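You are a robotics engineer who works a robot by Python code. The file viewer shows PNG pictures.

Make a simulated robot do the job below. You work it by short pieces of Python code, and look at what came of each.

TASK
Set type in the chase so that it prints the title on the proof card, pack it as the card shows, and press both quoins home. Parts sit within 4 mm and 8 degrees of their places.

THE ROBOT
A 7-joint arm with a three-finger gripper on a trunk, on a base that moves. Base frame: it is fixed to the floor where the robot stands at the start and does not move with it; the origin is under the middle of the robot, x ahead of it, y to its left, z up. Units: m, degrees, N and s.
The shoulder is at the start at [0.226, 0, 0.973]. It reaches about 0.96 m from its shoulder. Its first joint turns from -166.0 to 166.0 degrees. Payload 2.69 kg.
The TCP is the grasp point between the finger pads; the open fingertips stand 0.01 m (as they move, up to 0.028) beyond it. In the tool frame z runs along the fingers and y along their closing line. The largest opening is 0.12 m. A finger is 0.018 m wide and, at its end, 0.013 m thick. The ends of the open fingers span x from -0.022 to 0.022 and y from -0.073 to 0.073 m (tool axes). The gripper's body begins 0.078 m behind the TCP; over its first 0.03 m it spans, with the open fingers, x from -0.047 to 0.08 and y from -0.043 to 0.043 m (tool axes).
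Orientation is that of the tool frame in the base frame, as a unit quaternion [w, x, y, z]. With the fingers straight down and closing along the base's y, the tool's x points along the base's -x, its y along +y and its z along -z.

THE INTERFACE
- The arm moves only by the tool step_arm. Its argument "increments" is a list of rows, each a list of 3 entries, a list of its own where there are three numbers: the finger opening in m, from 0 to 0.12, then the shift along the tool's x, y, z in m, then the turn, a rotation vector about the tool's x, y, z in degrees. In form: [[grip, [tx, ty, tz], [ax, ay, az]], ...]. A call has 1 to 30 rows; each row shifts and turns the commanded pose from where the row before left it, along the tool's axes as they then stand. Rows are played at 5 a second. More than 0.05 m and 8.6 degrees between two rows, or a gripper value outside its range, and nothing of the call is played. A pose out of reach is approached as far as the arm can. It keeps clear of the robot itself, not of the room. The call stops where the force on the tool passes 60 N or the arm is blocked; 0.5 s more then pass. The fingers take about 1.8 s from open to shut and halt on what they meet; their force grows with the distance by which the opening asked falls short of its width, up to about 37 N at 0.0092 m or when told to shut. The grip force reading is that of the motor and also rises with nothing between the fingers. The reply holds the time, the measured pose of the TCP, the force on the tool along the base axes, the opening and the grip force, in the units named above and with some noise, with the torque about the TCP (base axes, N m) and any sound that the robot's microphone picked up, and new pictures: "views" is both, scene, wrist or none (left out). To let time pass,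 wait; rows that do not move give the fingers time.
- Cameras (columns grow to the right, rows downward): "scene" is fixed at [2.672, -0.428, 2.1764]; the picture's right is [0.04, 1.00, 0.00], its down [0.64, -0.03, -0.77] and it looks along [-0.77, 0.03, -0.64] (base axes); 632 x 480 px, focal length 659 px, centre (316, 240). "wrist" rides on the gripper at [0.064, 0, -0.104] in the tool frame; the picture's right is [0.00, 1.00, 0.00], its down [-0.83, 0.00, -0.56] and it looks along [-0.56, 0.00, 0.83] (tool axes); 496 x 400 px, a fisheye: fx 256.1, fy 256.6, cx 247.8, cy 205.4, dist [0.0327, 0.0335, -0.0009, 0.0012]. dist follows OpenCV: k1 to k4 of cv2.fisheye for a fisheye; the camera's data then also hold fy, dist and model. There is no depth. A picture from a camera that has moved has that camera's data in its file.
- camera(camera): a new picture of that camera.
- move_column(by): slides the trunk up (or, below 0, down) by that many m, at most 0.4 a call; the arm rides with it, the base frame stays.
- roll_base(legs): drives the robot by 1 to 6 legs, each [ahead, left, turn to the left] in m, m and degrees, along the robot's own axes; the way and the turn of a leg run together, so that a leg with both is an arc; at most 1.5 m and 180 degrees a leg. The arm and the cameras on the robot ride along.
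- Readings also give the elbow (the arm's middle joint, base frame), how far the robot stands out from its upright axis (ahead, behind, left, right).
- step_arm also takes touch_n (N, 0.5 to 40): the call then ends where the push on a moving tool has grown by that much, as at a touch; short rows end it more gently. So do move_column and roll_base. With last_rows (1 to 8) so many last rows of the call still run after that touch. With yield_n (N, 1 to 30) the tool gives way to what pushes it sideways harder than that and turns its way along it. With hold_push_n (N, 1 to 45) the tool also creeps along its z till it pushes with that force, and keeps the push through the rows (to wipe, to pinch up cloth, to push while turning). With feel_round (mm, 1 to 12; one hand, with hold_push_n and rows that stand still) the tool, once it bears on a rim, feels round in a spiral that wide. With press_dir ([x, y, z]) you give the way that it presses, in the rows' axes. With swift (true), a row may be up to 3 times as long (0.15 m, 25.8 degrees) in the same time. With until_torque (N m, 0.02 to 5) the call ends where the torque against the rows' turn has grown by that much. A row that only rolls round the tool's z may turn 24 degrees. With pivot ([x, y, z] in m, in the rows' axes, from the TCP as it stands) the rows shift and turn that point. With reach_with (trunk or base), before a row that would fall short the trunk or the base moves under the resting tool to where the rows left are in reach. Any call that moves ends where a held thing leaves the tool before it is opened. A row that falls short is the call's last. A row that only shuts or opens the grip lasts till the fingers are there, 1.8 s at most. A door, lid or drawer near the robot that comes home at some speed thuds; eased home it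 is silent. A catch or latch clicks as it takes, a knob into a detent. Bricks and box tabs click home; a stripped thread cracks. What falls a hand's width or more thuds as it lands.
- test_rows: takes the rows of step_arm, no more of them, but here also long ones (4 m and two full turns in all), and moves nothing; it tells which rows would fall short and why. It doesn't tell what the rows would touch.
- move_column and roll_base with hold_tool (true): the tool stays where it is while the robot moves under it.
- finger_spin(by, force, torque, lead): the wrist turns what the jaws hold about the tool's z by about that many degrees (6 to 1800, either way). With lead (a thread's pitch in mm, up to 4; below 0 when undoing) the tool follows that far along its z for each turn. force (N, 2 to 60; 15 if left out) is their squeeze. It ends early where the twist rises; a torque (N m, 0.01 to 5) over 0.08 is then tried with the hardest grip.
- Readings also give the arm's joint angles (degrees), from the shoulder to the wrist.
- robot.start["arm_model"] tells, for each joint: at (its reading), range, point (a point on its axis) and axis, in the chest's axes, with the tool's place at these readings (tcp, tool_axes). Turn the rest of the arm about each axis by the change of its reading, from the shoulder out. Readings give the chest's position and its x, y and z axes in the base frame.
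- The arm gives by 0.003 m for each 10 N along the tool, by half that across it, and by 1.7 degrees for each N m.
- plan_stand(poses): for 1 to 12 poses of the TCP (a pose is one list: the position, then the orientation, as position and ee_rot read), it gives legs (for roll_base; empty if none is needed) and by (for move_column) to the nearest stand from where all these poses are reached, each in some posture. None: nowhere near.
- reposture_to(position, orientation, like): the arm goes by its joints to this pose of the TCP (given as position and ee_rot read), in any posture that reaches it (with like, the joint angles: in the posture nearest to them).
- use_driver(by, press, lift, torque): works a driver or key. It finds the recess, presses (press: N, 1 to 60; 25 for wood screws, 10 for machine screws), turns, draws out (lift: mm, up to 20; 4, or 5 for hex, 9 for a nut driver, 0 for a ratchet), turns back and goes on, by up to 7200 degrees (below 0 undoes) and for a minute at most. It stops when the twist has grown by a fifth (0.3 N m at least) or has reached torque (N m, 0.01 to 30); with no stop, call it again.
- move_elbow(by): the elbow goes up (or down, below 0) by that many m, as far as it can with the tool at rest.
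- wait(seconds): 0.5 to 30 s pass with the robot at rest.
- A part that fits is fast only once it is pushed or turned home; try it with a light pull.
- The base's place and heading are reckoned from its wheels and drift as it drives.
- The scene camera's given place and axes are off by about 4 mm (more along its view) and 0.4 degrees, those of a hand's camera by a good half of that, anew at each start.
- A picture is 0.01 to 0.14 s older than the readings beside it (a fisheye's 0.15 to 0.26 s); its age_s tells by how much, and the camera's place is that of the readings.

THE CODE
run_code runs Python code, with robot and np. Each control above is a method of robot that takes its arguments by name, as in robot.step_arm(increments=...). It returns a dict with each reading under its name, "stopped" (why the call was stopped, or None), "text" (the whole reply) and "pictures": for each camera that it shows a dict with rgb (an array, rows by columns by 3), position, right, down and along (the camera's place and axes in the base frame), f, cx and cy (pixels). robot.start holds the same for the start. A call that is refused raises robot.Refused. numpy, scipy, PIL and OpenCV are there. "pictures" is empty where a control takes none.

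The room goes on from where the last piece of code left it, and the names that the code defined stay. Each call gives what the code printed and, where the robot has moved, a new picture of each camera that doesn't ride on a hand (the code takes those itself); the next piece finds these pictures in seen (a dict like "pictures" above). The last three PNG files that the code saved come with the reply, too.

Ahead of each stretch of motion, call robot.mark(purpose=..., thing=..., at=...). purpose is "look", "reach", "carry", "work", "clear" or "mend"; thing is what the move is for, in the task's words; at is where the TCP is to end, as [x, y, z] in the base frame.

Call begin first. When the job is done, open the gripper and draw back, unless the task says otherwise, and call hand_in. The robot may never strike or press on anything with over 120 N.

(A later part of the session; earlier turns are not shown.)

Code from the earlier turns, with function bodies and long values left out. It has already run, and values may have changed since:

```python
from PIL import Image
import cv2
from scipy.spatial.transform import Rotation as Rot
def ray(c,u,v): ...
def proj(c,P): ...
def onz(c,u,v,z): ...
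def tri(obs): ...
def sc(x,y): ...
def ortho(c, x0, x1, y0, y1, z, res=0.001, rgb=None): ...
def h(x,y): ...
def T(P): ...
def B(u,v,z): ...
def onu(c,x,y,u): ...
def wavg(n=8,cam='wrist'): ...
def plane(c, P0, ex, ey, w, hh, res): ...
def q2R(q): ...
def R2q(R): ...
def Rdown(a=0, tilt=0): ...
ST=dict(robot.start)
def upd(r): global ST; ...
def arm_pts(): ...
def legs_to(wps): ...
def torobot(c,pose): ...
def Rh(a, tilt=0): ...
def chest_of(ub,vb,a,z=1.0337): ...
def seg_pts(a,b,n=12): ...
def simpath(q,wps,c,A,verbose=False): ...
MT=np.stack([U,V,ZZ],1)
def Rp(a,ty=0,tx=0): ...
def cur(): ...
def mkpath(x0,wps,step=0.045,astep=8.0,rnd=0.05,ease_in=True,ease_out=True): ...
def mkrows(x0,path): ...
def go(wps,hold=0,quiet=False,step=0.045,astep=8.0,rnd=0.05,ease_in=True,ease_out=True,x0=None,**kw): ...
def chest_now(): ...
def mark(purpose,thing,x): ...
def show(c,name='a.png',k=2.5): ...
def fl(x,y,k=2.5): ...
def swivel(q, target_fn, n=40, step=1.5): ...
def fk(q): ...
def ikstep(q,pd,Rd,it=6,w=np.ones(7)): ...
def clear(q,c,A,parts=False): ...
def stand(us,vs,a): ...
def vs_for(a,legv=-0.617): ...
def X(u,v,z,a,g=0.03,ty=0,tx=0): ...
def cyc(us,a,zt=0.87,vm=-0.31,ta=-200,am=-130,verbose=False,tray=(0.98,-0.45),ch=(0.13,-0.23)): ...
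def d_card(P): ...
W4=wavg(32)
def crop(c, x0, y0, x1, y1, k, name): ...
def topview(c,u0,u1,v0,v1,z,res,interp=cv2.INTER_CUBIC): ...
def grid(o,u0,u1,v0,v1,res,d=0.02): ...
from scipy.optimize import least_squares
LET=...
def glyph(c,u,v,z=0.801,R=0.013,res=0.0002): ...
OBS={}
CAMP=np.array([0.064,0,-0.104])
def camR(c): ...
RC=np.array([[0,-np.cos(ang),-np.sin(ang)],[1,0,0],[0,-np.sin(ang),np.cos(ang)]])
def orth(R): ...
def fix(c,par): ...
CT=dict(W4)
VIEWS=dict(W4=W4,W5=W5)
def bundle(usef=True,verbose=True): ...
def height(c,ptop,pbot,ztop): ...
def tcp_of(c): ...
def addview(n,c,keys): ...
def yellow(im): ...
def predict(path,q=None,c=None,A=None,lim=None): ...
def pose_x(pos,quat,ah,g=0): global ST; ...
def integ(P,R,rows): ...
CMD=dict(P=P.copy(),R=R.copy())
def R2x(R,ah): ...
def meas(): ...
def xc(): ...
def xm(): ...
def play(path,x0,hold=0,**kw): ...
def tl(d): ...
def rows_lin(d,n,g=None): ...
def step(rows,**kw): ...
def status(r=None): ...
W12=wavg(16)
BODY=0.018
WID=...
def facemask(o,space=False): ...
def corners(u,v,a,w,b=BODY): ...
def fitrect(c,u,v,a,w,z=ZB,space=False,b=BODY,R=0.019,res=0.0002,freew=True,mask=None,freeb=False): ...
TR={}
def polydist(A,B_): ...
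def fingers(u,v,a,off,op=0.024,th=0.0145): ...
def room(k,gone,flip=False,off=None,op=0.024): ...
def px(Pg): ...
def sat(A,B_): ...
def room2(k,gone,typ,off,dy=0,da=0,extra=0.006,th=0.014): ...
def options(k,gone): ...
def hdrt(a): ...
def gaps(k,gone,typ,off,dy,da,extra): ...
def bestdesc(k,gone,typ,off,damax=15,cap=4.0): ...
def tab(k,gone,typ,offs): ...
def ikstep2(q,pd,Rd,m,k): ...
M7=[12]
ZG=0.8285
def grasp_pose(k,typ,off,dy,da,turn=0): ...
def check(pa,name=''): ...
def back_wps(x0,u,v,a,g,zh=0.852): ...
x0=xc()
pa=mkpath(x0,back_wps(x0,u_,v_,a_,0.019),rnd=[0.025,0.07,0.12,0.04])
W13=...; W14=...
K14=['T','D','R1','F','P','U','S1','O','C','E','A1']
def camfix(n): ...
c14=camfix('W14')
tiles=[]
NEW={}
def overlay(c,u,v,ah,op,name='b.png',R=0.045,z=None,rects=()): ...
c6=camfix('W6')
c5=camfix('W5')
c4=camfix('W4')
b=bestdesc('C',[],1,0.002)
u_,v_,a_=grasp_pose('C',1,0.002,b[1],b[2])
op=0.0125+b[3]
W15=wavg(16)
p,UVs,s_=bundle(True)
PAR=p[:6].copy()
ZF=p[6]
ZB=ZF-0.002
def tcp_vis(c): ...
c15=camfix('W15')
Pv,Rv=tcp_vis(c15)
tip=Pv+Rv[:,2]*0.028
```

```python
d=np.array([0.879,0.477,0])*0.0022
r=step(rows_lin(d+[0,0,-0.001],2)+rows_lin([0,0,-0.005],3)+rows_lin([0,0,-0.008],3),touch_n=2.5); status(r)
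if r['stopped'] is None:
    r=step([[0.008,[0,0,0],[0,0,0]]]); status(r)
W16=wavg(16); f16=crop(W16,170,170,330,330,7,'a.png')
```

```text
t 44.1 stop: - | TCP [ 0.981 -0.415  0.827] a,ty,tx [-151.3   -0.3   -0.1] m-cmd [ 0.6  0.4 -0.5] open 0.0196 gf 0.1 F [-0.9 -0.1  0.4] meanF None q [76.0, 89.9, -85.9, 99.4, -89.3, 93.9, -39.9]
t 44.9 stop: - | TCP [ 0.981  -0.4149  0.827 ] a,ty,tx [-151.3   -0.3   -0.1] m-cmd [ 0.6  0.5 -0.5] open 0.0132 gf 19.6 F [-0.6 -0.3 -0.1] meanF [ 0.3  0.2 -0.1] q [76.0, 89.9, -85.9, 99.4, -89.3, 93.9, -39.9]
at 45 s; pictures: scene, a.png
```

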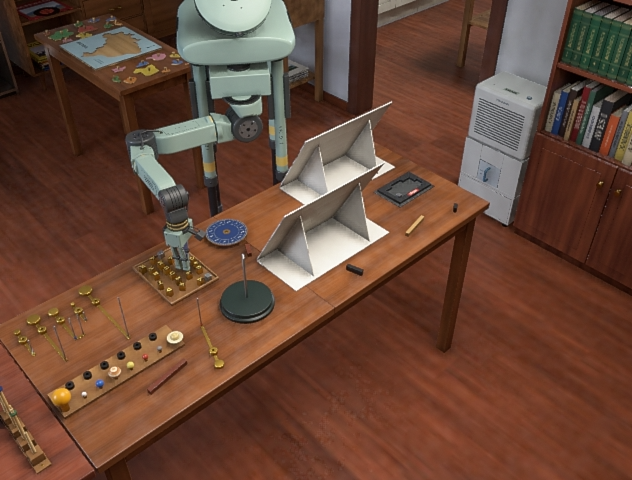

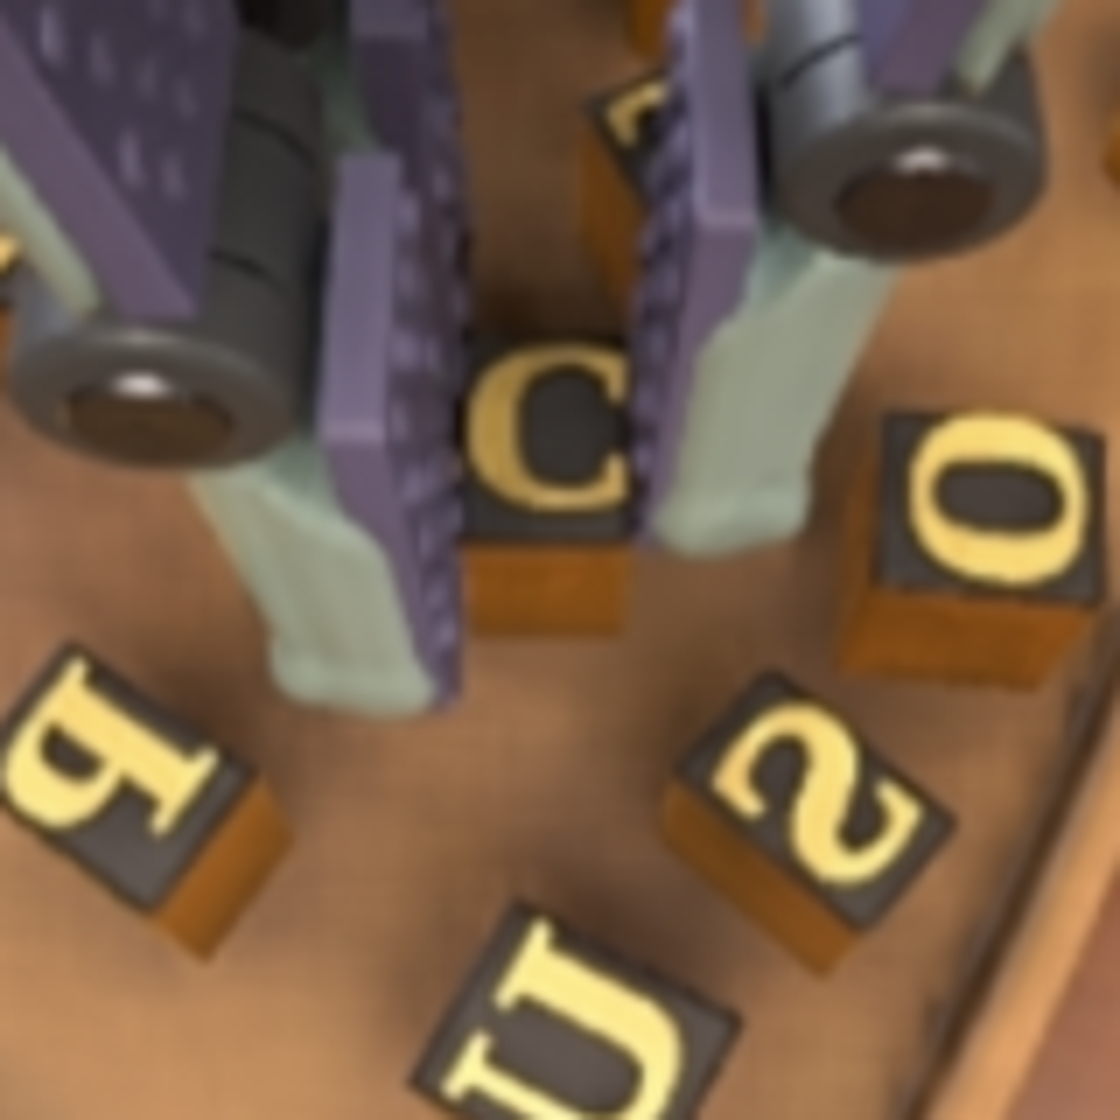

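```python
ct=fix(CT,PAR); zt_=0.827-ZB
print('C in hand x',onz(ct,*f16(548,543),zt_)[0],onz(ct,*f16(552,335),zt_)[0])
def fwd_wps(x0,u,v,a,zh=0.85,vm=-0.30):
    g=x0[6]; a0=x0[3]
    return [X(x0[0],x0[1],0.88,a0,g),X(0.70,-0.335,0.93,a+np.clip((a0-a)*0.3,-35,35),g),X(0.52,vm,0.945,a+np.clip((a0-a)*0.1,-10,10),g),X(0.29,vm+0.012,0.945,a,g),X(u+0.004,v-0.003,zh+0.02,a,g),X(u,v,zh,a,g)]
RF=[0.03,0.1,0.1,0.07,0.02]
x0=xc()
for vm in(-0.30,-0.31,-0.32):
    pa=mkpath(x0,fwd_wps(x0,0.1725,-0.2125,-180,vm=vm),rnd=RF); ok=check(pa)
o=predict(np.vstack([pa,X(0.1725,-0.21,0.828,-180)])); print(o[-8:].round(2))
```

```text
C in hand x 0.011188790448594867 -0.006047503240106722
 rows 22 end q [-31. 104. -98.  85. -75.  84.  79.] arm 0.045 hand 0.048 leg 0.024 err 0.0000 j7 -40.0 83.0
 rows 22 end q [-31. 104. -98.  85. -76.  84.  79.] arm 0.045 hand 0.046 leg 0.024 err 0.0000 j7 -40.0 85.0
 rows 23 end q [-31. 104. -97.  85. -76.  84.  79.] arm 0.044 hand 0.037 leg 0.024 err 0.0000 j7 -40.0 86.0
[[  0.02 113.67 -80.78 117.56 -64.88  86.81  83.45   0.69  -0.38   1.18   0.13   0.05   0.08   0.  ]
 [ -7.68 112.53 -83.74 112.24 -66.84  87.03  85.6    0.65  -0.36   1.18   0.13   0.06   0.08   0.  ]
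 [-14.45 111.04 -87.51 105.9  -69.08  86.6   85.39   0.61  -0.34   1.16   0.11   0.08   0.08   0.  ]
 [-20.34 109.06 -91.24  98.86 -71.32  85.96  83.55   0.58  -0.33   1.15   0.09   0.1    0.08   0.  ]
 [-26.13 106.74 -94.38  90.97 -73.29  85.52  81.02   0.54  -0.32   1.14   0.07   0.12   0.08   0.  ]
 [-29.82 104.78 -96.4   85.69 -74.73  84.94  79.22   0.52  -0.32   1.12   0.05   0.13   0.08   0.  ]
 [-30.54 103.62 -97.46  84.97 -75.7   83.97  79.08   0.52  -0.31   1.11   0.04   0.13   0.08   0.  ]
 [-30.78 101.97 -98.95  84.85 -77.17  82.36  79.05   0.52  -0.31   1.1    0.04   0.13   0.08   0.  ]]
at 45 s; pictures: none, as the robot has not moved
```

```python
pa=mkpath(x0,fwd_wps(x0,0.1725,-0.2125,-180,zh=0.846,vm=-0.305),rnd=RF)
if check(pa):
    mark('carry','letter C',X(0.1725,-0.21,0.828,0)); r=play(pa,x0,hold=1); status(r)
    W17=wavg(12); show(W17,'a.png',2)
    c=fix(W17,PAR); o=topview(c,0.06,0.24,-0.29,-0.17,0.797,0.00015); Image.fromarray(grid(o,0.06,0.24,-0.29,-0.17,0.00015,0.01)).save('b.png')
```

```text
rows 22 end q [-31. 104. -98.  85. -76.  83.  79.] arm 0.044 hand 0.050 leg 0.024 err 0.0000 j7 -40.0 84.0
t 49.8 stop: - | TCP [ 0.1724 -0.2112  0.8454] a,ty,tx [-179.6   -0.1   -0.1] m-cmd [-0.1  1.3 -0.6] open 0.0132 gf 19.6 F [ 0.7 -0.4 -1.2] meanF None q [-30.2, 101.2, -95.1, 84.8, -78.4, 86.1, 79.2]
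at 50 s; pictures: scene, a.png, b.png
```

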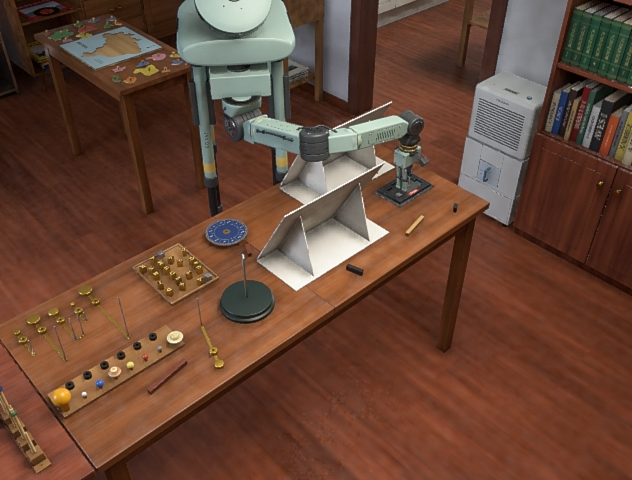

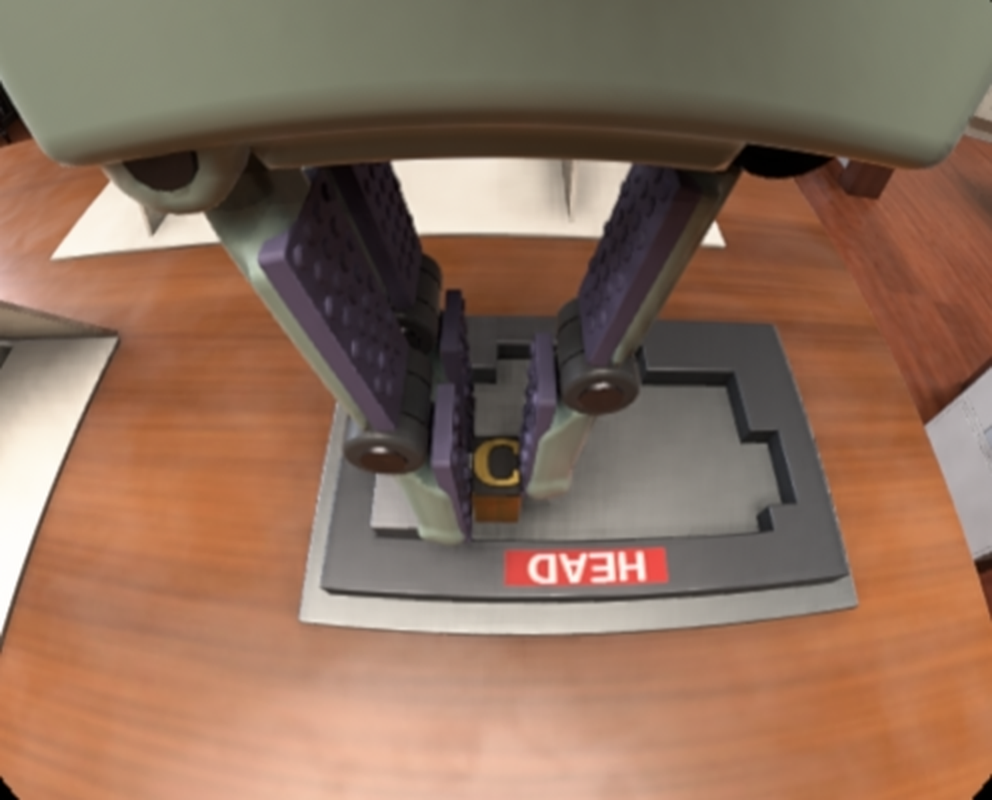

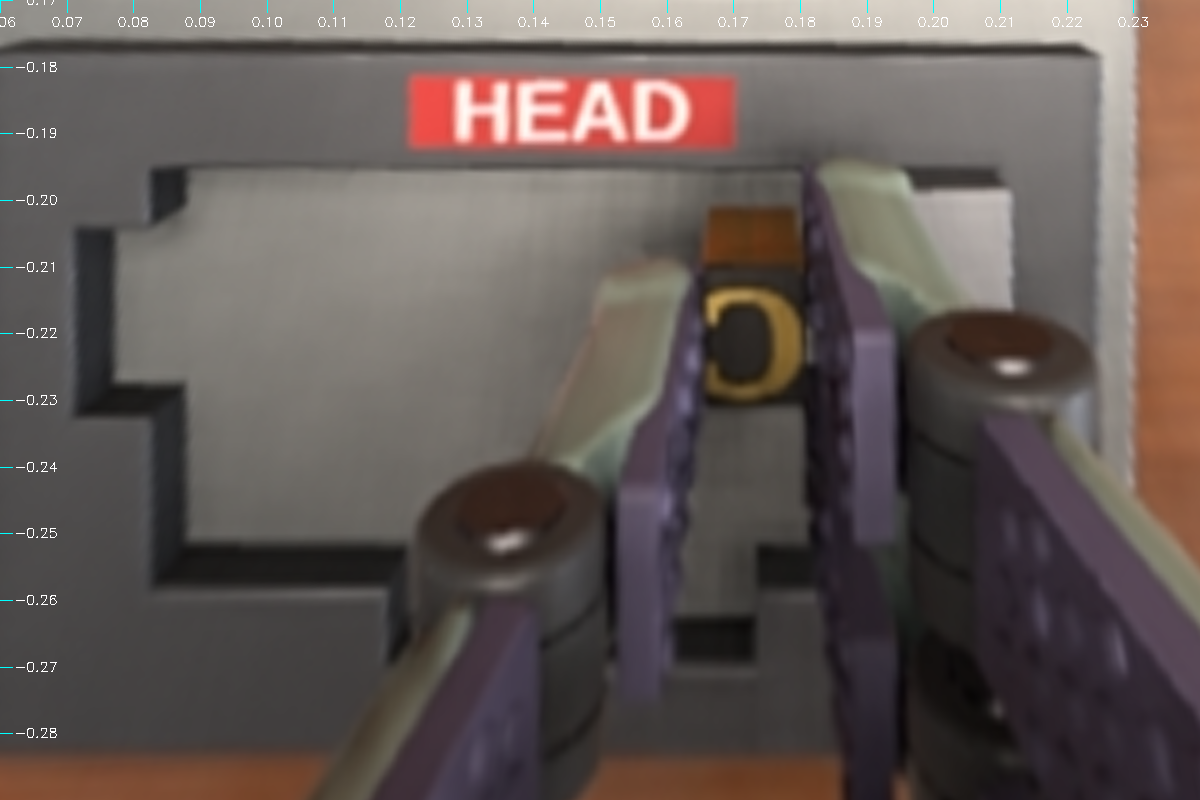

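```python
def down(zc):
    h_=CMD['P'][2]-(zc+0.003); n=max(1,int(np.ceil(h_/0.005)))
    return step(rows_lin([0,0,-h_],n)+rows_lin([0,0,-0.007],5),touch_n=2.5)
r=down(0.828); status(r)
r=step(rows_lin([0,0.001,0.0005],1)+rows_lin([0,0.006,0],5),touch_n=2.5); status(r)
W18=wavg(12); f18=crop(W18,150,170,350,330,6,'a.png')
```

```text
t 51.8 stop: stopped in row 7: the force on the tool changed by as much a | TCP [ 0.1727 -0.212   0.828 ] a,ty,tx [-179.9   -0.2   -0. ] m-cmd [0.2 0.5 0. ] open 0.0132 gf 19.3 F [ 0.1 -0.1  1.2] meanF None q [-30.3, 100.0, -96.3, 85.3, -79.5, 84.7, 79.8]
t 53.1 stop: stopped in row 4: the force on the tool changed by as much a | TCP [ 0.1724 -0.2097  0.8297] a,ty,tx [-179.9   -0.    -0. ] m-cmd [-0.1  0.   1.1] open 0.0132 gf 20.3 F [-0.4 -1.  -0.2] meanF None q [-30.4, 100.1, -96.3, 84.8, -79.4, 84.8, 79.4]
at 53 s; pictures: scene, a.png
```

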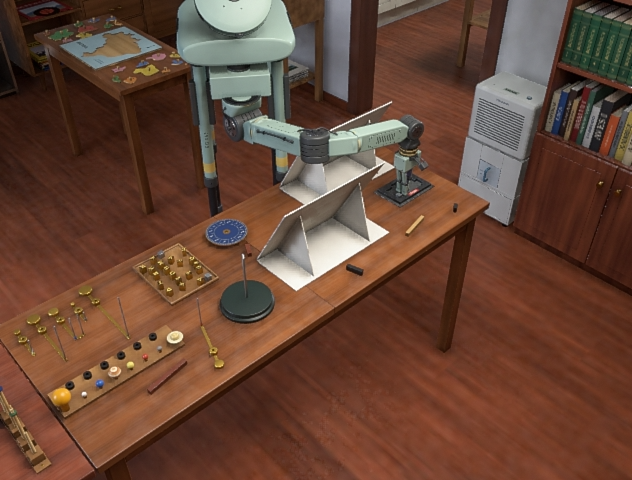

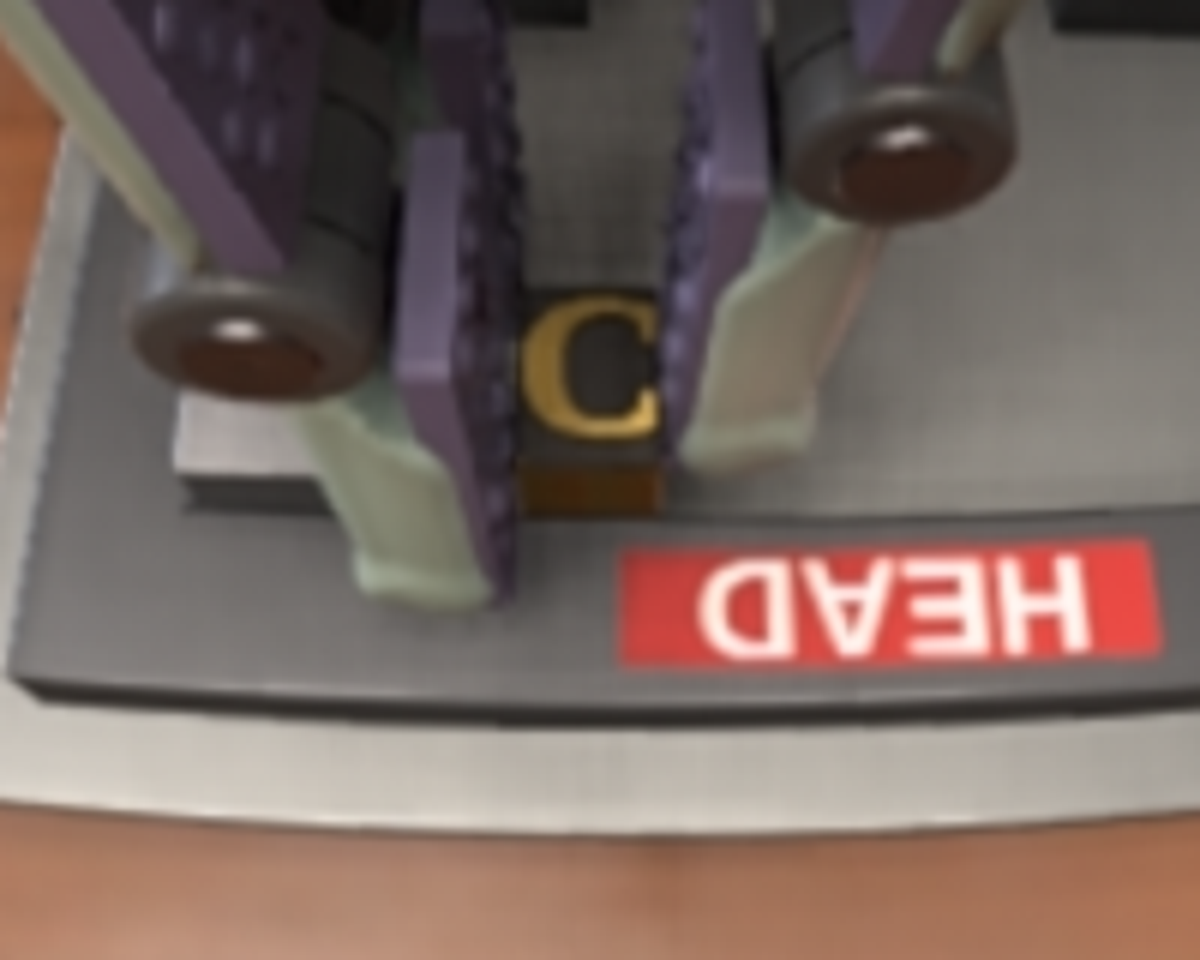

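```python
GONE=['C']; WID['C']=0.013; PIC={'W18':W18,'W12':W12,'W13':W13,'W17':W17}
def slowtail(pa,z1,steps=(0.36,0.3,0.2,0.14)):
    x=pa[-1].copy(); h_=x[2]-z1; out=[]
    for s_ in steps: x=x.copy(); x[2]-=h_*s_; out.append(x)
    return np.vstack([pa,out])
def fetch(k,typ,off,label,open_to,turn=0,damax=15,maxextra=0.009,prev='letter'):
    b=bestdesc(k,GONE,typ,off,damax); size=BODY if typ%2==0 else TR[k][3]
    extra=b[3]; dy=b[1]
    if extra>maxextra and gaps(k,GONE,typ,off,0,0,maxextra)[0][0]>3: extra=maxextra; dy=0; b=(b[0],0,0,extra,gaps(k,GONE,typ,off,0,0,maxextra)[:3])
    u,v,a=grasp_pose(k,typ,off,dy,b[2],turn); op=size+extra; print(k,'gaps',[(float(x[0]),x[1],x[2]) for x in b[4]],'pose',round(u,4),round(v,4),round(a,1),'op',round(op,4))
    x0=xc(); x0[6]=open_to
    if abs(op-open_to)<0.0031: op_path=op
    pa=slowtail(mkpath(x0,back_wps(x0,u,v,a,op,0.858),rnd=[0.025,0.07,0.12,0.04]),0.842)
    PL.update(k=k,typ=typ,off=off,u=u,v=v,a=a,op=op,label=label)
    if not check(pa): print('NOT OK'); return
    mark('clear',prev,X(x0[0],x0[1],0.875,0)); r=step([[open_to,[0,0,0],[0,0,0]]]); status(r)
    PIC['rel_before_'+k]=c=wavg(8); crop(c,150,170,350,370,4,'b.png')
    mark('reach',label,X(u,v,0.8275,0)); r=play(pa,x0,hold=1); status(r)
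    look_tray()
def visible(c,k,op):
    # glyph clear of the fingers and inside the picture
    P=B(*UVs[k],ZF); uv=proj(c,P)
    if not(25<uv[0]<470 and 22<uv[1]<290): return False
    Pv,Rv=tcp_vis(c); q=Rv.T@(T(P)-Pv); cam=CAMP+PAR[:3]; t=cam+(q-cam)*(0.028-cam[2])/(q[2]-cam[2])
    if t[0]>0.033: return True
    return abs(t[1])>op/2+0.026+max(0,0.01-t[0])*0.75
def locate(c,keys):
    cf=fix(c,PAR); obs=[]
    for k in keys:
        g=glyph(cf,*UVs[k],z=ZF,R=0.011)
        if g is None: continue
        g=glyph(cf,g[0],g[1],z=ZF,R=0.011); obs.append((k,proj(cf,B(g[0],g[1],ZF))))
    def mk(p):
        d=dict(cf); Rr=Rot.from_rotvec(p[3:]).as_matrix(); d['position']=cf['position']+p[:3]
        for n in('right','down','along'): d[n]=Rr@cf[n]
        return d
    def res(p): d=mk(p); return np.concatenate([(proj(d,B(*UVs[k],ZF))-o)/0.4 for k,o in obs]+[p[:3]/0.0012,p[3:]/np.radians(0.2)])
    s_=least_squares(res,np.zeros(6),x_scale=1e-3,loss='soft_l1')
    print('  located by',[(k,float(np.hypot(*s_.fun[2*i:2*i+2]).round(1))) for i,(k,o) in enumerate(obs)],'shift',(MT.T@s_.x[:3]*1e3).round(1))
    return mk(s_.x)
def look_tray():
    c=wavg(12); PIC['tray_'+PL['k']]=c; op=ST['opening']
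    keys=[k for k in UVs if k[0]!='s' and k!='G' and k not in GONE and visible(fix(c,PAR),k,op)]
    cl=locate(c,keys); Pv,Rv=tcp_vis(cl); tip=Pv+Rv[:,2]*0.028; ah=R2x(Rv,PL['a'])[0]; PL['cam']=cl; PL['tip']=tip
    k=PL['k']; out,o=fitrect(cl,*TR[k],z=ZB,space=k[0]=='s',freew=False); PL['fit']=out
    print('  tip',tip,'a %.1f'%ah,'wanted-tip mm',((np.array([PL['u'],PL['v']])-tip[:2])*1e3).round(1),'wanted-cmd',((np.array([PL['u'],PL['v']])-CMD['P'][:2])*1e3).round(1),'target fit-map',((np.array(out[:2])-TR[k][:2])*1e3).round(1),round(out[2]-TR[k][2],1))
    F=fingers(tip[0],tip[1],ah-90,0,op,0.013); print('  gaps now',[(float(round(x[0],1)),x[1],x[2]) for x in sorted((sat(f,corners(*TR[j])),j,i) for i,f in enumerate(F) for j in TR if j not in GONE)[:4]])
    overlay(cl,tip[0],tip[1],ah,op,name='a.png',rects=[TR[j] for j in TR if j not in GONE])
PL={}
tab('A3',GONE,0,[3,4.5,6])
fetch('A3',0,0.005,'letter A',0.0175,prev='letter C')
```

```text
A3 t 0 off 3 gap 1.7 dy -0.7 da -0 extra 4.8 [(1.72, 'A3', 0), (1.72, 'sB', 0), (2.3, 'M', 1)]
  A3 t 0 off 4.5 gap 2.0 dy -0.7 da 0 extra 5.4 [(2.01, 'A3', 0), (2.01, 'sB', 0), (3.34, 'A3', 1)]
  A3 t 0 off 6 gap 2.3 dy -0.7 da 0 extra 6.1 [(2.27, 'sB', 0), (2.33, 'A3', 0), (3.71, 'A3', 1)]
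A3 gaps [(2.1, 'A3', 0), (2.11, 'sB', 0), (3.48, 'A3', 1)] pose 1.038 -0.5143 -150.3 op 0.0236
 rows 29 end q [ 86.  88. -81.  96. -91.  99. -55.] arm 0.039 hand 0.053 leg 0.001 err 0.0000 j7 -55.0 80.0
t 53.7 stop: - | TCP [ 0.1724 -0.2095  0.8297] a,ty,tx [-180.   -0.   -0.] m-cmd [-0.1  0.2  1.2] open 0.0175 gf 0.2 F [ 0.2 -0.2  0. ] meanF [-0.4 -0.4 -0.2] q [-30.4, 100.1, -96.2, 84.8, -79.4, 84.9, 79.4]
t 59.9 stop: - | TCP [ 1.0372 -0.5161  0.8423] a,ty,tx [-150.4    0.1   -0.1] m-cmd [-0.8 -1.7  0.3] open 0.0226 gf 0.0 F [-1.3 -0.3  0.3] meanF None q [86.6, 91.5, -85.1, 96.1, -88.1, 94.8, -54.6]
  located by [('A2', 0.5), ('B', 1.2), ('H', 0.4), ('M', 0.4), ('N', 0.4), ('T', 1.5)] shift [-0.9  1.  -0.4]
  tip [ 1.0356 -0.5151  0.8148] a -150.2 wanted-tip mm [2.4 0.8] wanted-cmd [-0.  0.] target fit-map [-0.2 -0.7] 1.5
  gaps now [(0.1, 'sB', 0), (0.5, 'A3', 1), (1.3, 'A3', 2), (3.8, 'M', 1)]
at 60 s; pictures: scene, b.png, a.png
```

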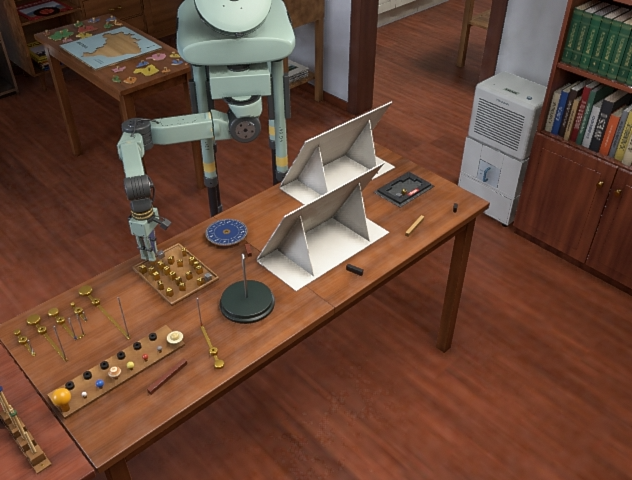

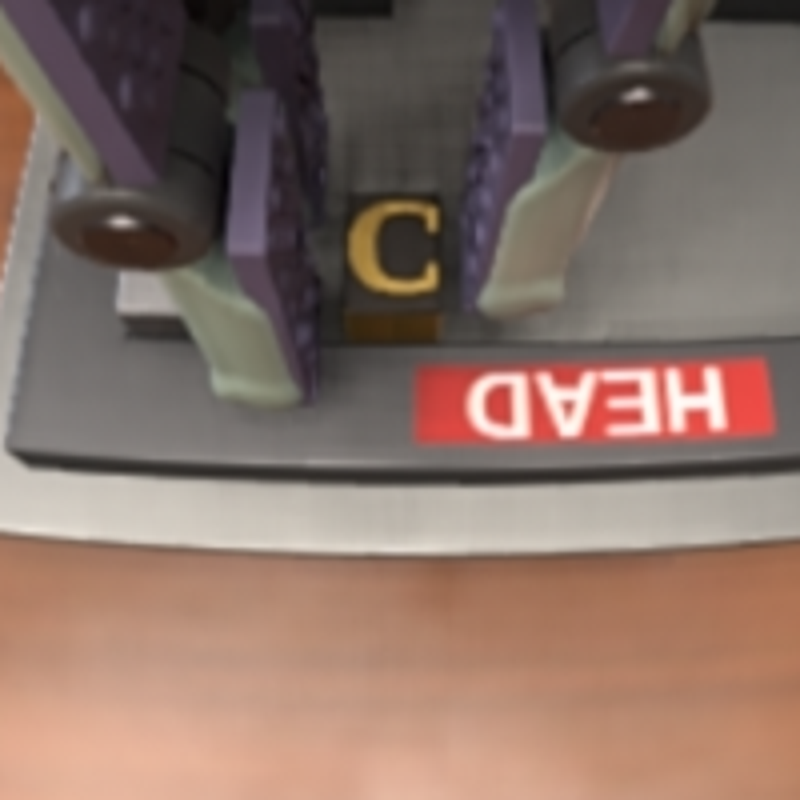

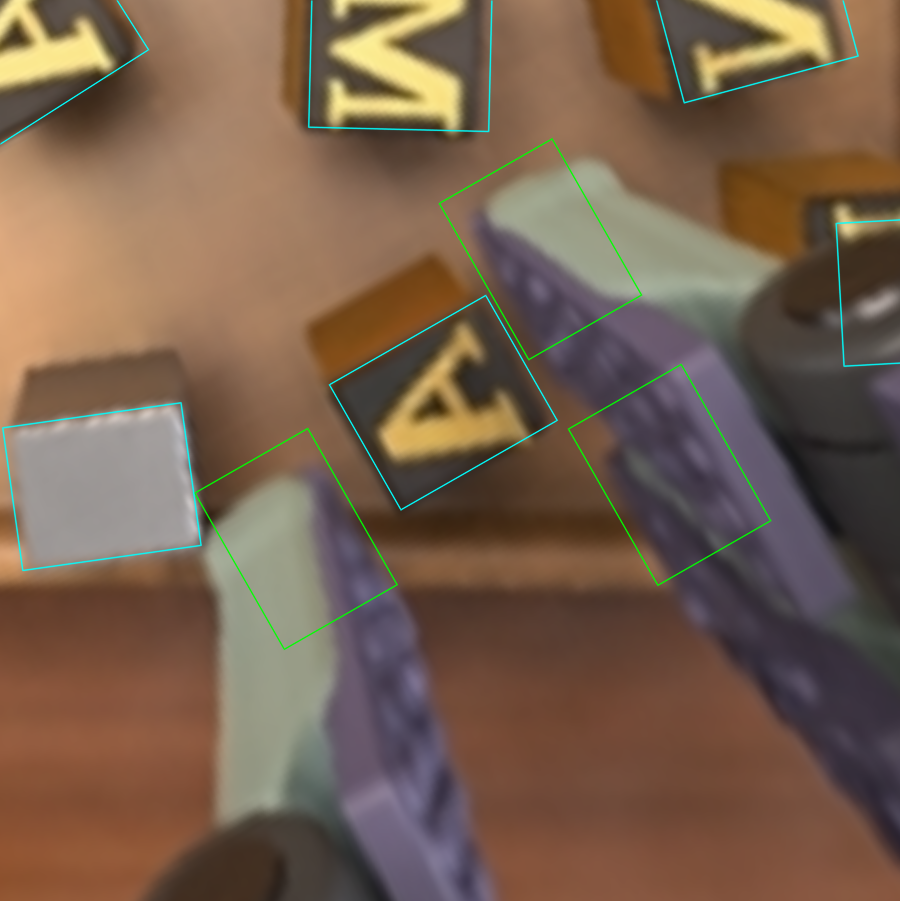

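```python
def pick(gain=0.55,zg=0.8278,sq=0.0048,extra=(0,0)):
    d=(np.array([PL['u'],PL['v']])-PL['tip'][:2])*gain+np.array(extra); h_=CMD['P'][2]-zg
    r=step(rows_lin([d[0],d[1],-0.0015],2)+rows_lin([0,0,-0.0055],3)+rows_lin([0,0,-(h_-0.007)],2),touch_n=2.5); status(r)
    k=PL['k']; size=BODY if PL['typ']%2==0 else TR[k][3]
    if r['stopped'] is None:
        r=step([[float(size-sq),[0,0,0],[0,0,0]]]*2); status(r); PL['zg']=meas()[0][2]; GONE.append(k)
    c=wavg(12); PIC['held_'+k]=c; PL['f']=crop(c,170,170,330,330,7,'a.png'); inhand(c)
def inhand(c):
    # profile along tool x through the held piece, at the height of its top
    ct=fix(CT,PAR); z=PL.get('zg',0.827)-ZB; xs=np.arange(-0.016,0.026,0.0001); ys=np.arange(-0.02,0.02,0.0001); XX,YY=np.meshgrid(xs,ys)
    uv=proj(ct,np.stack([XX,YY,np.full_like(XX,z)],-1)).astype(np.float32); o=cv2.remap(c['rgb'],uv[...,0],uv[...,1],cv2.INTER_CUBIC)
    o=cv2.resize(o,None,fx=2,fy=2)
    for x in range(-15,26):
        i=int((x*1e-3+0.016)/0.00005); cv2.line(o,(i,0),(i,20 if x%5==0 else 8),(0,255,255),1)
        if x%5==0: cv2.putText(o,str(x),(i-8,36),0,0.5,(255,255,255),1); cv2.line(o,(i,395),(i,405),(0,255,255),1)
    Image.fromarray(o).save('b.png')
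    m=facemask(o[300:500:1,:],PL['k'][0]=='s').mean(0); i0=int((PL['off']+0.016)/0.00005); j=i0
    while j<len(m)-1 and m[j]>0.4: j+=1
    PL['xr']=j*0.00005-0.016; print('  near face at x = %.1f mm'%(PL['xr']*1e3))
pick()
```

```text
t 61.7 stop: - | TCP [ 1.0387 -0.5133  0.8276] a,ty,tx [-150.5    0.    -0.1] m-cmd [-0.6  0.6 -0.2] open 0.0226 gf 0.2 F [-0.  -0.6  0.6] meanF None q [86.2, 90.6, -86.2, 95.6, -89.1, 93.7, -54.8]
t 62.6 stop: - | TCP [ 1.0387 -0.5133  0.8275] a,ty,tx [-150.5    0.    -0.1] m-cmd [-0.6  0.6 -0.3] open 0.0181 gf 16.3 F [ 0.9  0.4 -0.1] meanF [-0.2 -0.2  0.1] q [86.2, 90.5, -86.2, 95.6, -89.2, 93.7, -54.8]
  near face at x = 10.6 mm
at 63 s; pictures: scene, a.png, b.png
```

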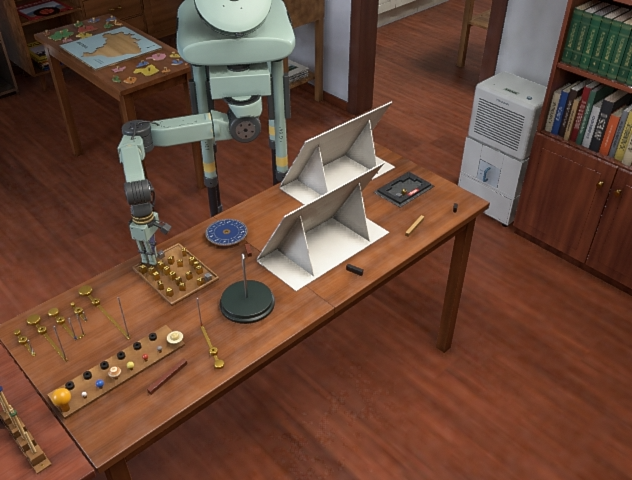

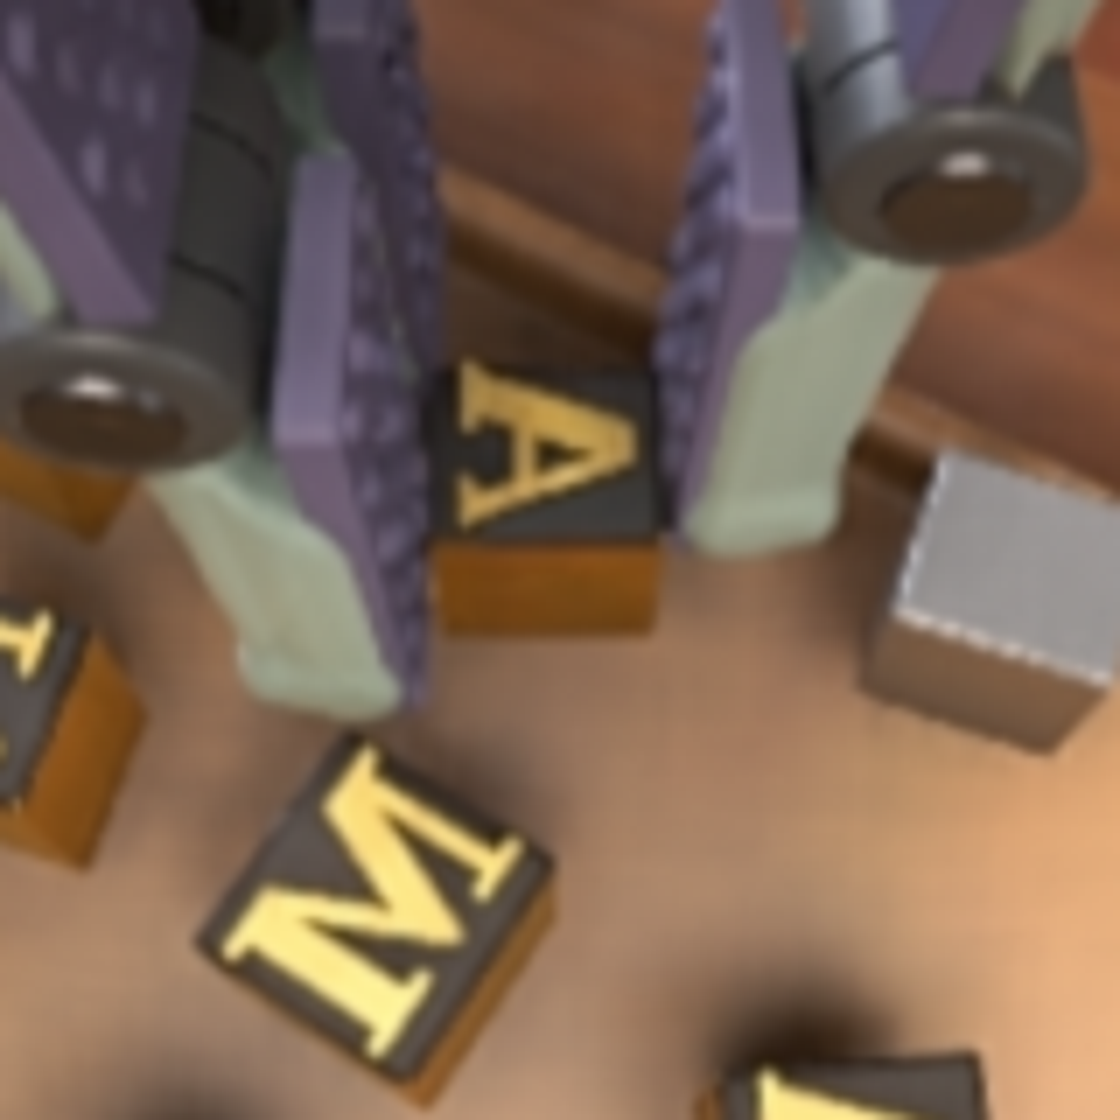

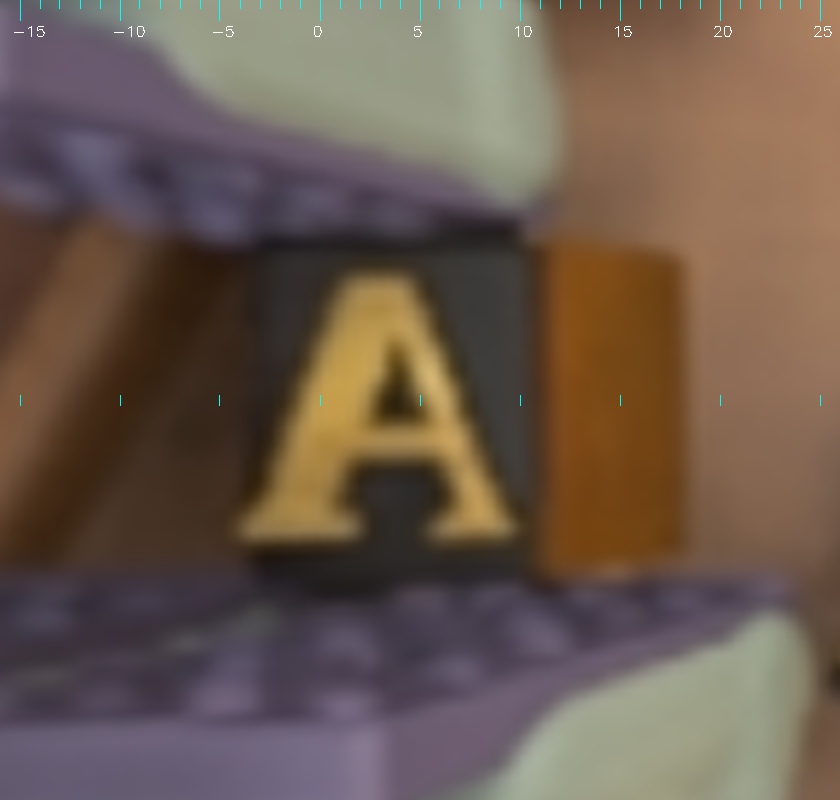

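```python
UR=0.2109; VH=-0.1986
def chase_view(c,name='b.png',z=None,u0=0.06,u1=0.24,v0=-0.29,v1=-0.17,rects=(),res=0.00015):
    z=ZB+0.001 if z is None else z
    o=topview(fix(c,PAR),u0,u1,v0,v1,z,res); o=grid(o,u0,u1,v0,v1,res,0.01)
    for t in rects:
        Pg=corners(*t); cv2.polylines(o,[np.round(np.stack([(Pg[:,0]-u0)/res,(v1-Pg[:,1])/res],1)*16).astype(np.int32)],True,(0,255,0),1,cv2.LINE_AA,4)
    Image.fromarray(o).save(name)
def bring(u,v,a=-270,ufin=None,vfin=None,zh=0.845,look=True,vm=-0.30):
    x0=xc(); pa=slowtail(mkpath(x0,fwd_wps(x0,u,v,a,zh=zh+0.012,vm=vm),rnd=RF),zh,(0.42,0.34,0.24))
    ok=check(np.vstack([pa,X(u,v,0.828,a),X(u if ufin is None else ufin,v if vfin is None else vfin,0.828,a)]))
    if not ok: print('NOT OK'); return False
    mark('carry',PL['label'],X(u if ufin is None else ufin,v if vfin is None else vfin,0.8285,0)); r=play(pa,x0,hold=1); status(r)
    if look:
        c=wavg(12); PIC['over_'+PL['k']]=c; show(c,'a.png',2); xr=PL['xr']+0.0004; w=TR[PL['k']][3]
        chase_view(c,rects=[(u+xr-w/2,v,0,w)] if a==-270 else ())
    return r['stopped'] is None
bring(0.152,-0.2103,ufin=0.1723,vfin=-0.2078)
```

```text
rows 31 end q [ -31.  105. -103.   84.  -74.   79.  168.] arm 0.035 hand 0.052 leg 0.002 err 0.0001 j7 -55.0 171.0
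t 68.8 stop: - | TCP [ 0.1517 -0.2097  0.8472] a,ty,tx [-270.    -0.1   -0. ] m-cmd [-0.3  0.6  2.2] open 0.0181 gf 16.1 F [-0.1 -0.3 -1.1] meanF None q [-34.2, 105.7, -101.1, 81.2, -72.7, 81.9, 168.0]
at 69 s; pictures: scene, a.png, b.png
```

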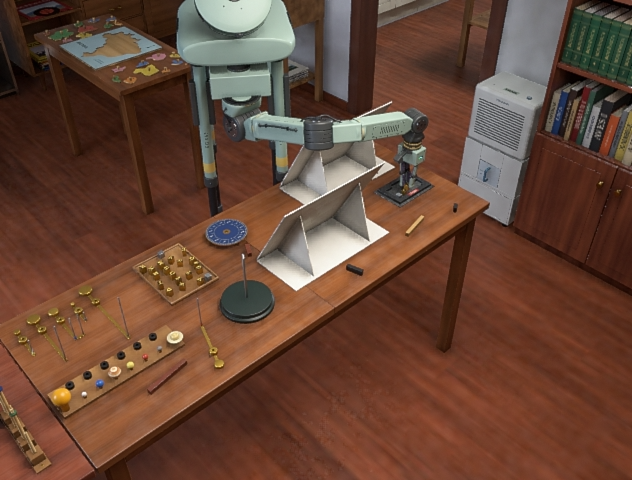

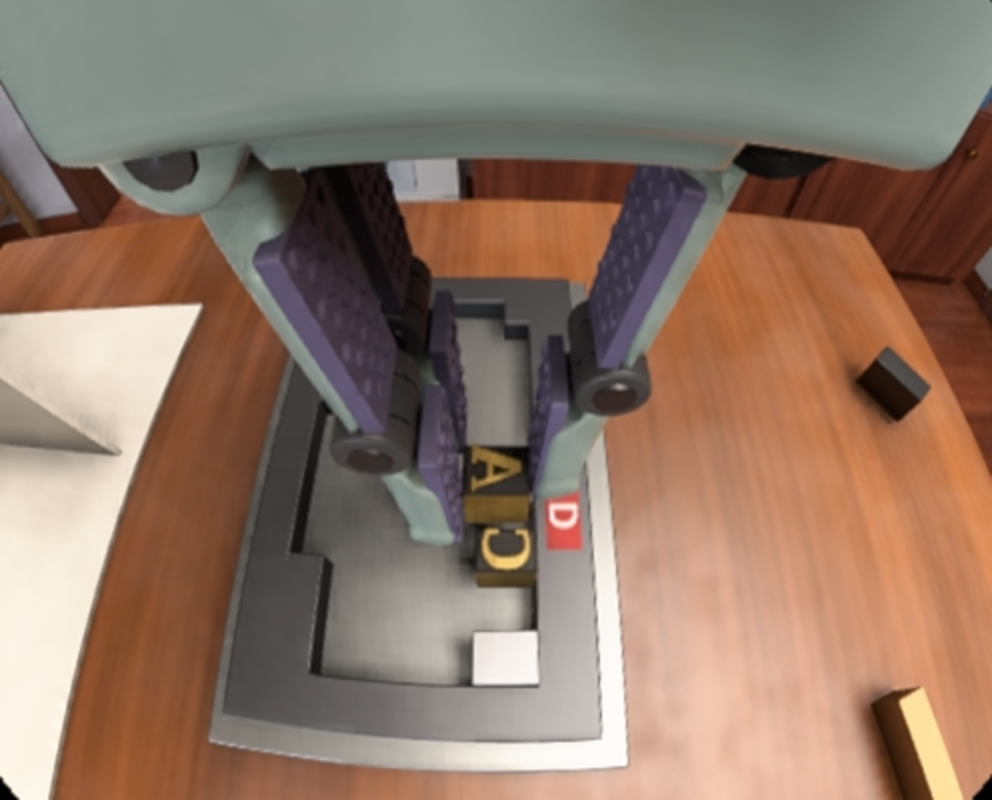

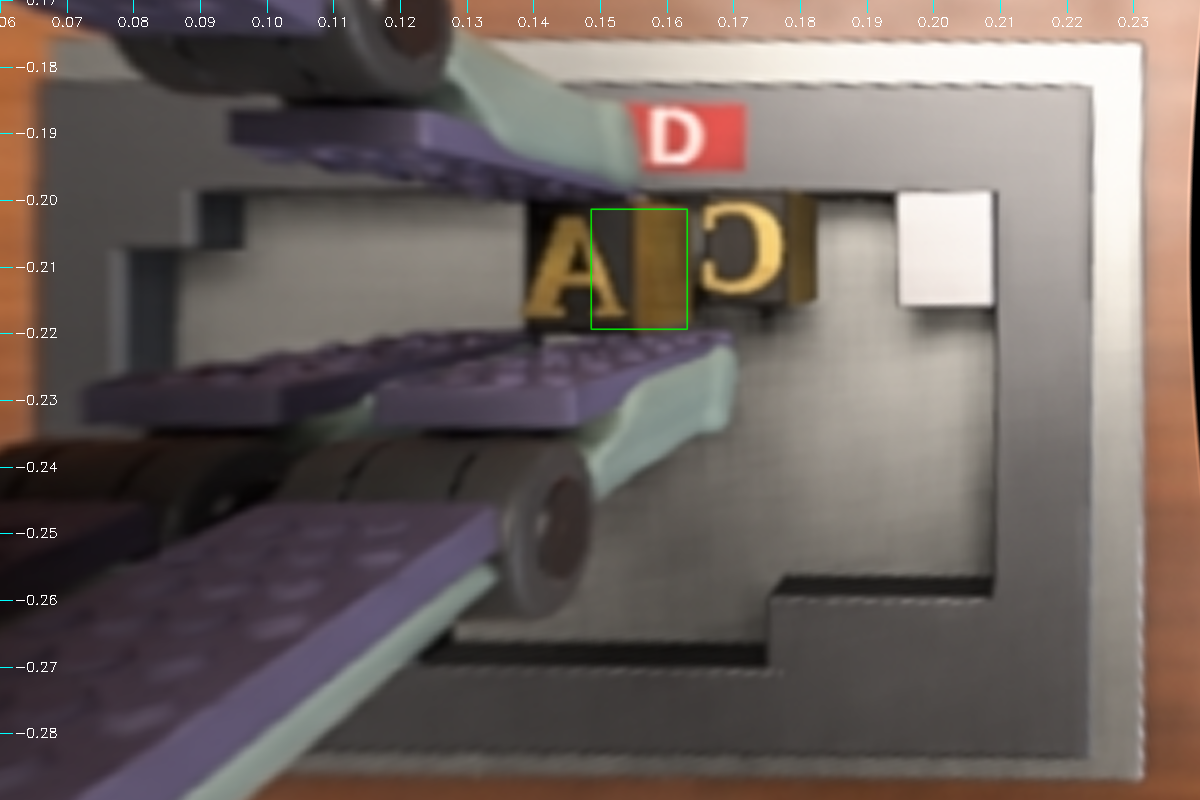

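```python
def slide(dirn,expect,lift=0.0,over=0.005,tn=2.5,fast=0.004):
    dirn=np.array(dirn,float); pre=max(expect-0.003,0.0); rows=[]
    if pre>0.0005: rows+=rows_lin(dirn*pre+[0,0,lift],int(np.ceil(pre/fast))); lift=0
    rest=expect-pre*(pre>0.0005)+over; n=int(np.ceil(rest/0.0012))
    rr=rows_lin(dirn*rest,n)
    if lift: rr[0]=rows_lin(dirn*rest/n+[0,0,lift],1)[0]
    r=step(rows+rr,touch_n=tn); status(r); return r
def seat(ufin,vfin=-0.2078):
    r=down(PL['zg']+0.001); status(r); zc=CMD['P'][2]
    if r['stopped'] is None or abs(zc-PL['zg']-0.001)>0.0022: print('UNEXPECTED HEIGHT',zc-PL['zg']); return False
    if ufin is not None:
        r=slide([1,0,0],ufin-CMD['P'][0],lift=0.0004); print('   u off by %.1f mm'%((CMD['P'][0]-ufin)*1e3))
        if r['stopped'] is None or abs(CMD['P'][0]-ufin)>0.0025: print('UNEXPECTED U'); return False
    if vfin is not None:
        r=slide([0,1,0],vfin-CMD['P'][1],over=0.004); print('   v off by %.1f mm'%((CMD['P'][1]-vfin)*1e3))
    return True
seat(0.1723)
c=wavg(12); PIC['seated_A3']=c; chase_view(c,'a.png')
```

```text
t 70.8 stop: stopped in row 8: the force on the tool changed by as much a | TCP [ 0.1523 -0.2083  0.8278] a,ty,tx [-270.    -0.1   -0.1] m-cmd [0.3 2.  0. ] open 0.0181 gf 15.8 F [0.  0.5 0.6] meanF None q [-34.4, 104.3, -102.2, 81.3, -73.8, 80.4, 168.2]
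t 73.4 stop: stopped in row 10: the force on the tool changed by as much  | TCP [ 0.1716 -0.2101  0.8298] a,ty,tx [-270.   -0.   -0.] m-cmd [0.  0.2 1.6] open 0.0181 gf 16.2 F [-1.3  0.6 -0.8] meanF None q [-31.4, 105.0, -101.9, 84.5, -73.7, 79.9, 168.2]
   u off by -0.7 mm
t 74.6 stop: stopped in row 4: the force on the tool changed by as much a | TCP [ 0.1711 -0.2078  0.8294] a,ty,tx [-270.1   -0.1   -0. ] m-cmd [-0.5  0.   1.2] open 0.0181 gf 17.0 F [-0.2 -0.2  0.2] meanF None q [-31.5, 104.9, -102.0, 84.1, -73.7, 80.0, 168.0]
   v off by -0.0 mm
at 75 s; pictures: scene, a.png
```

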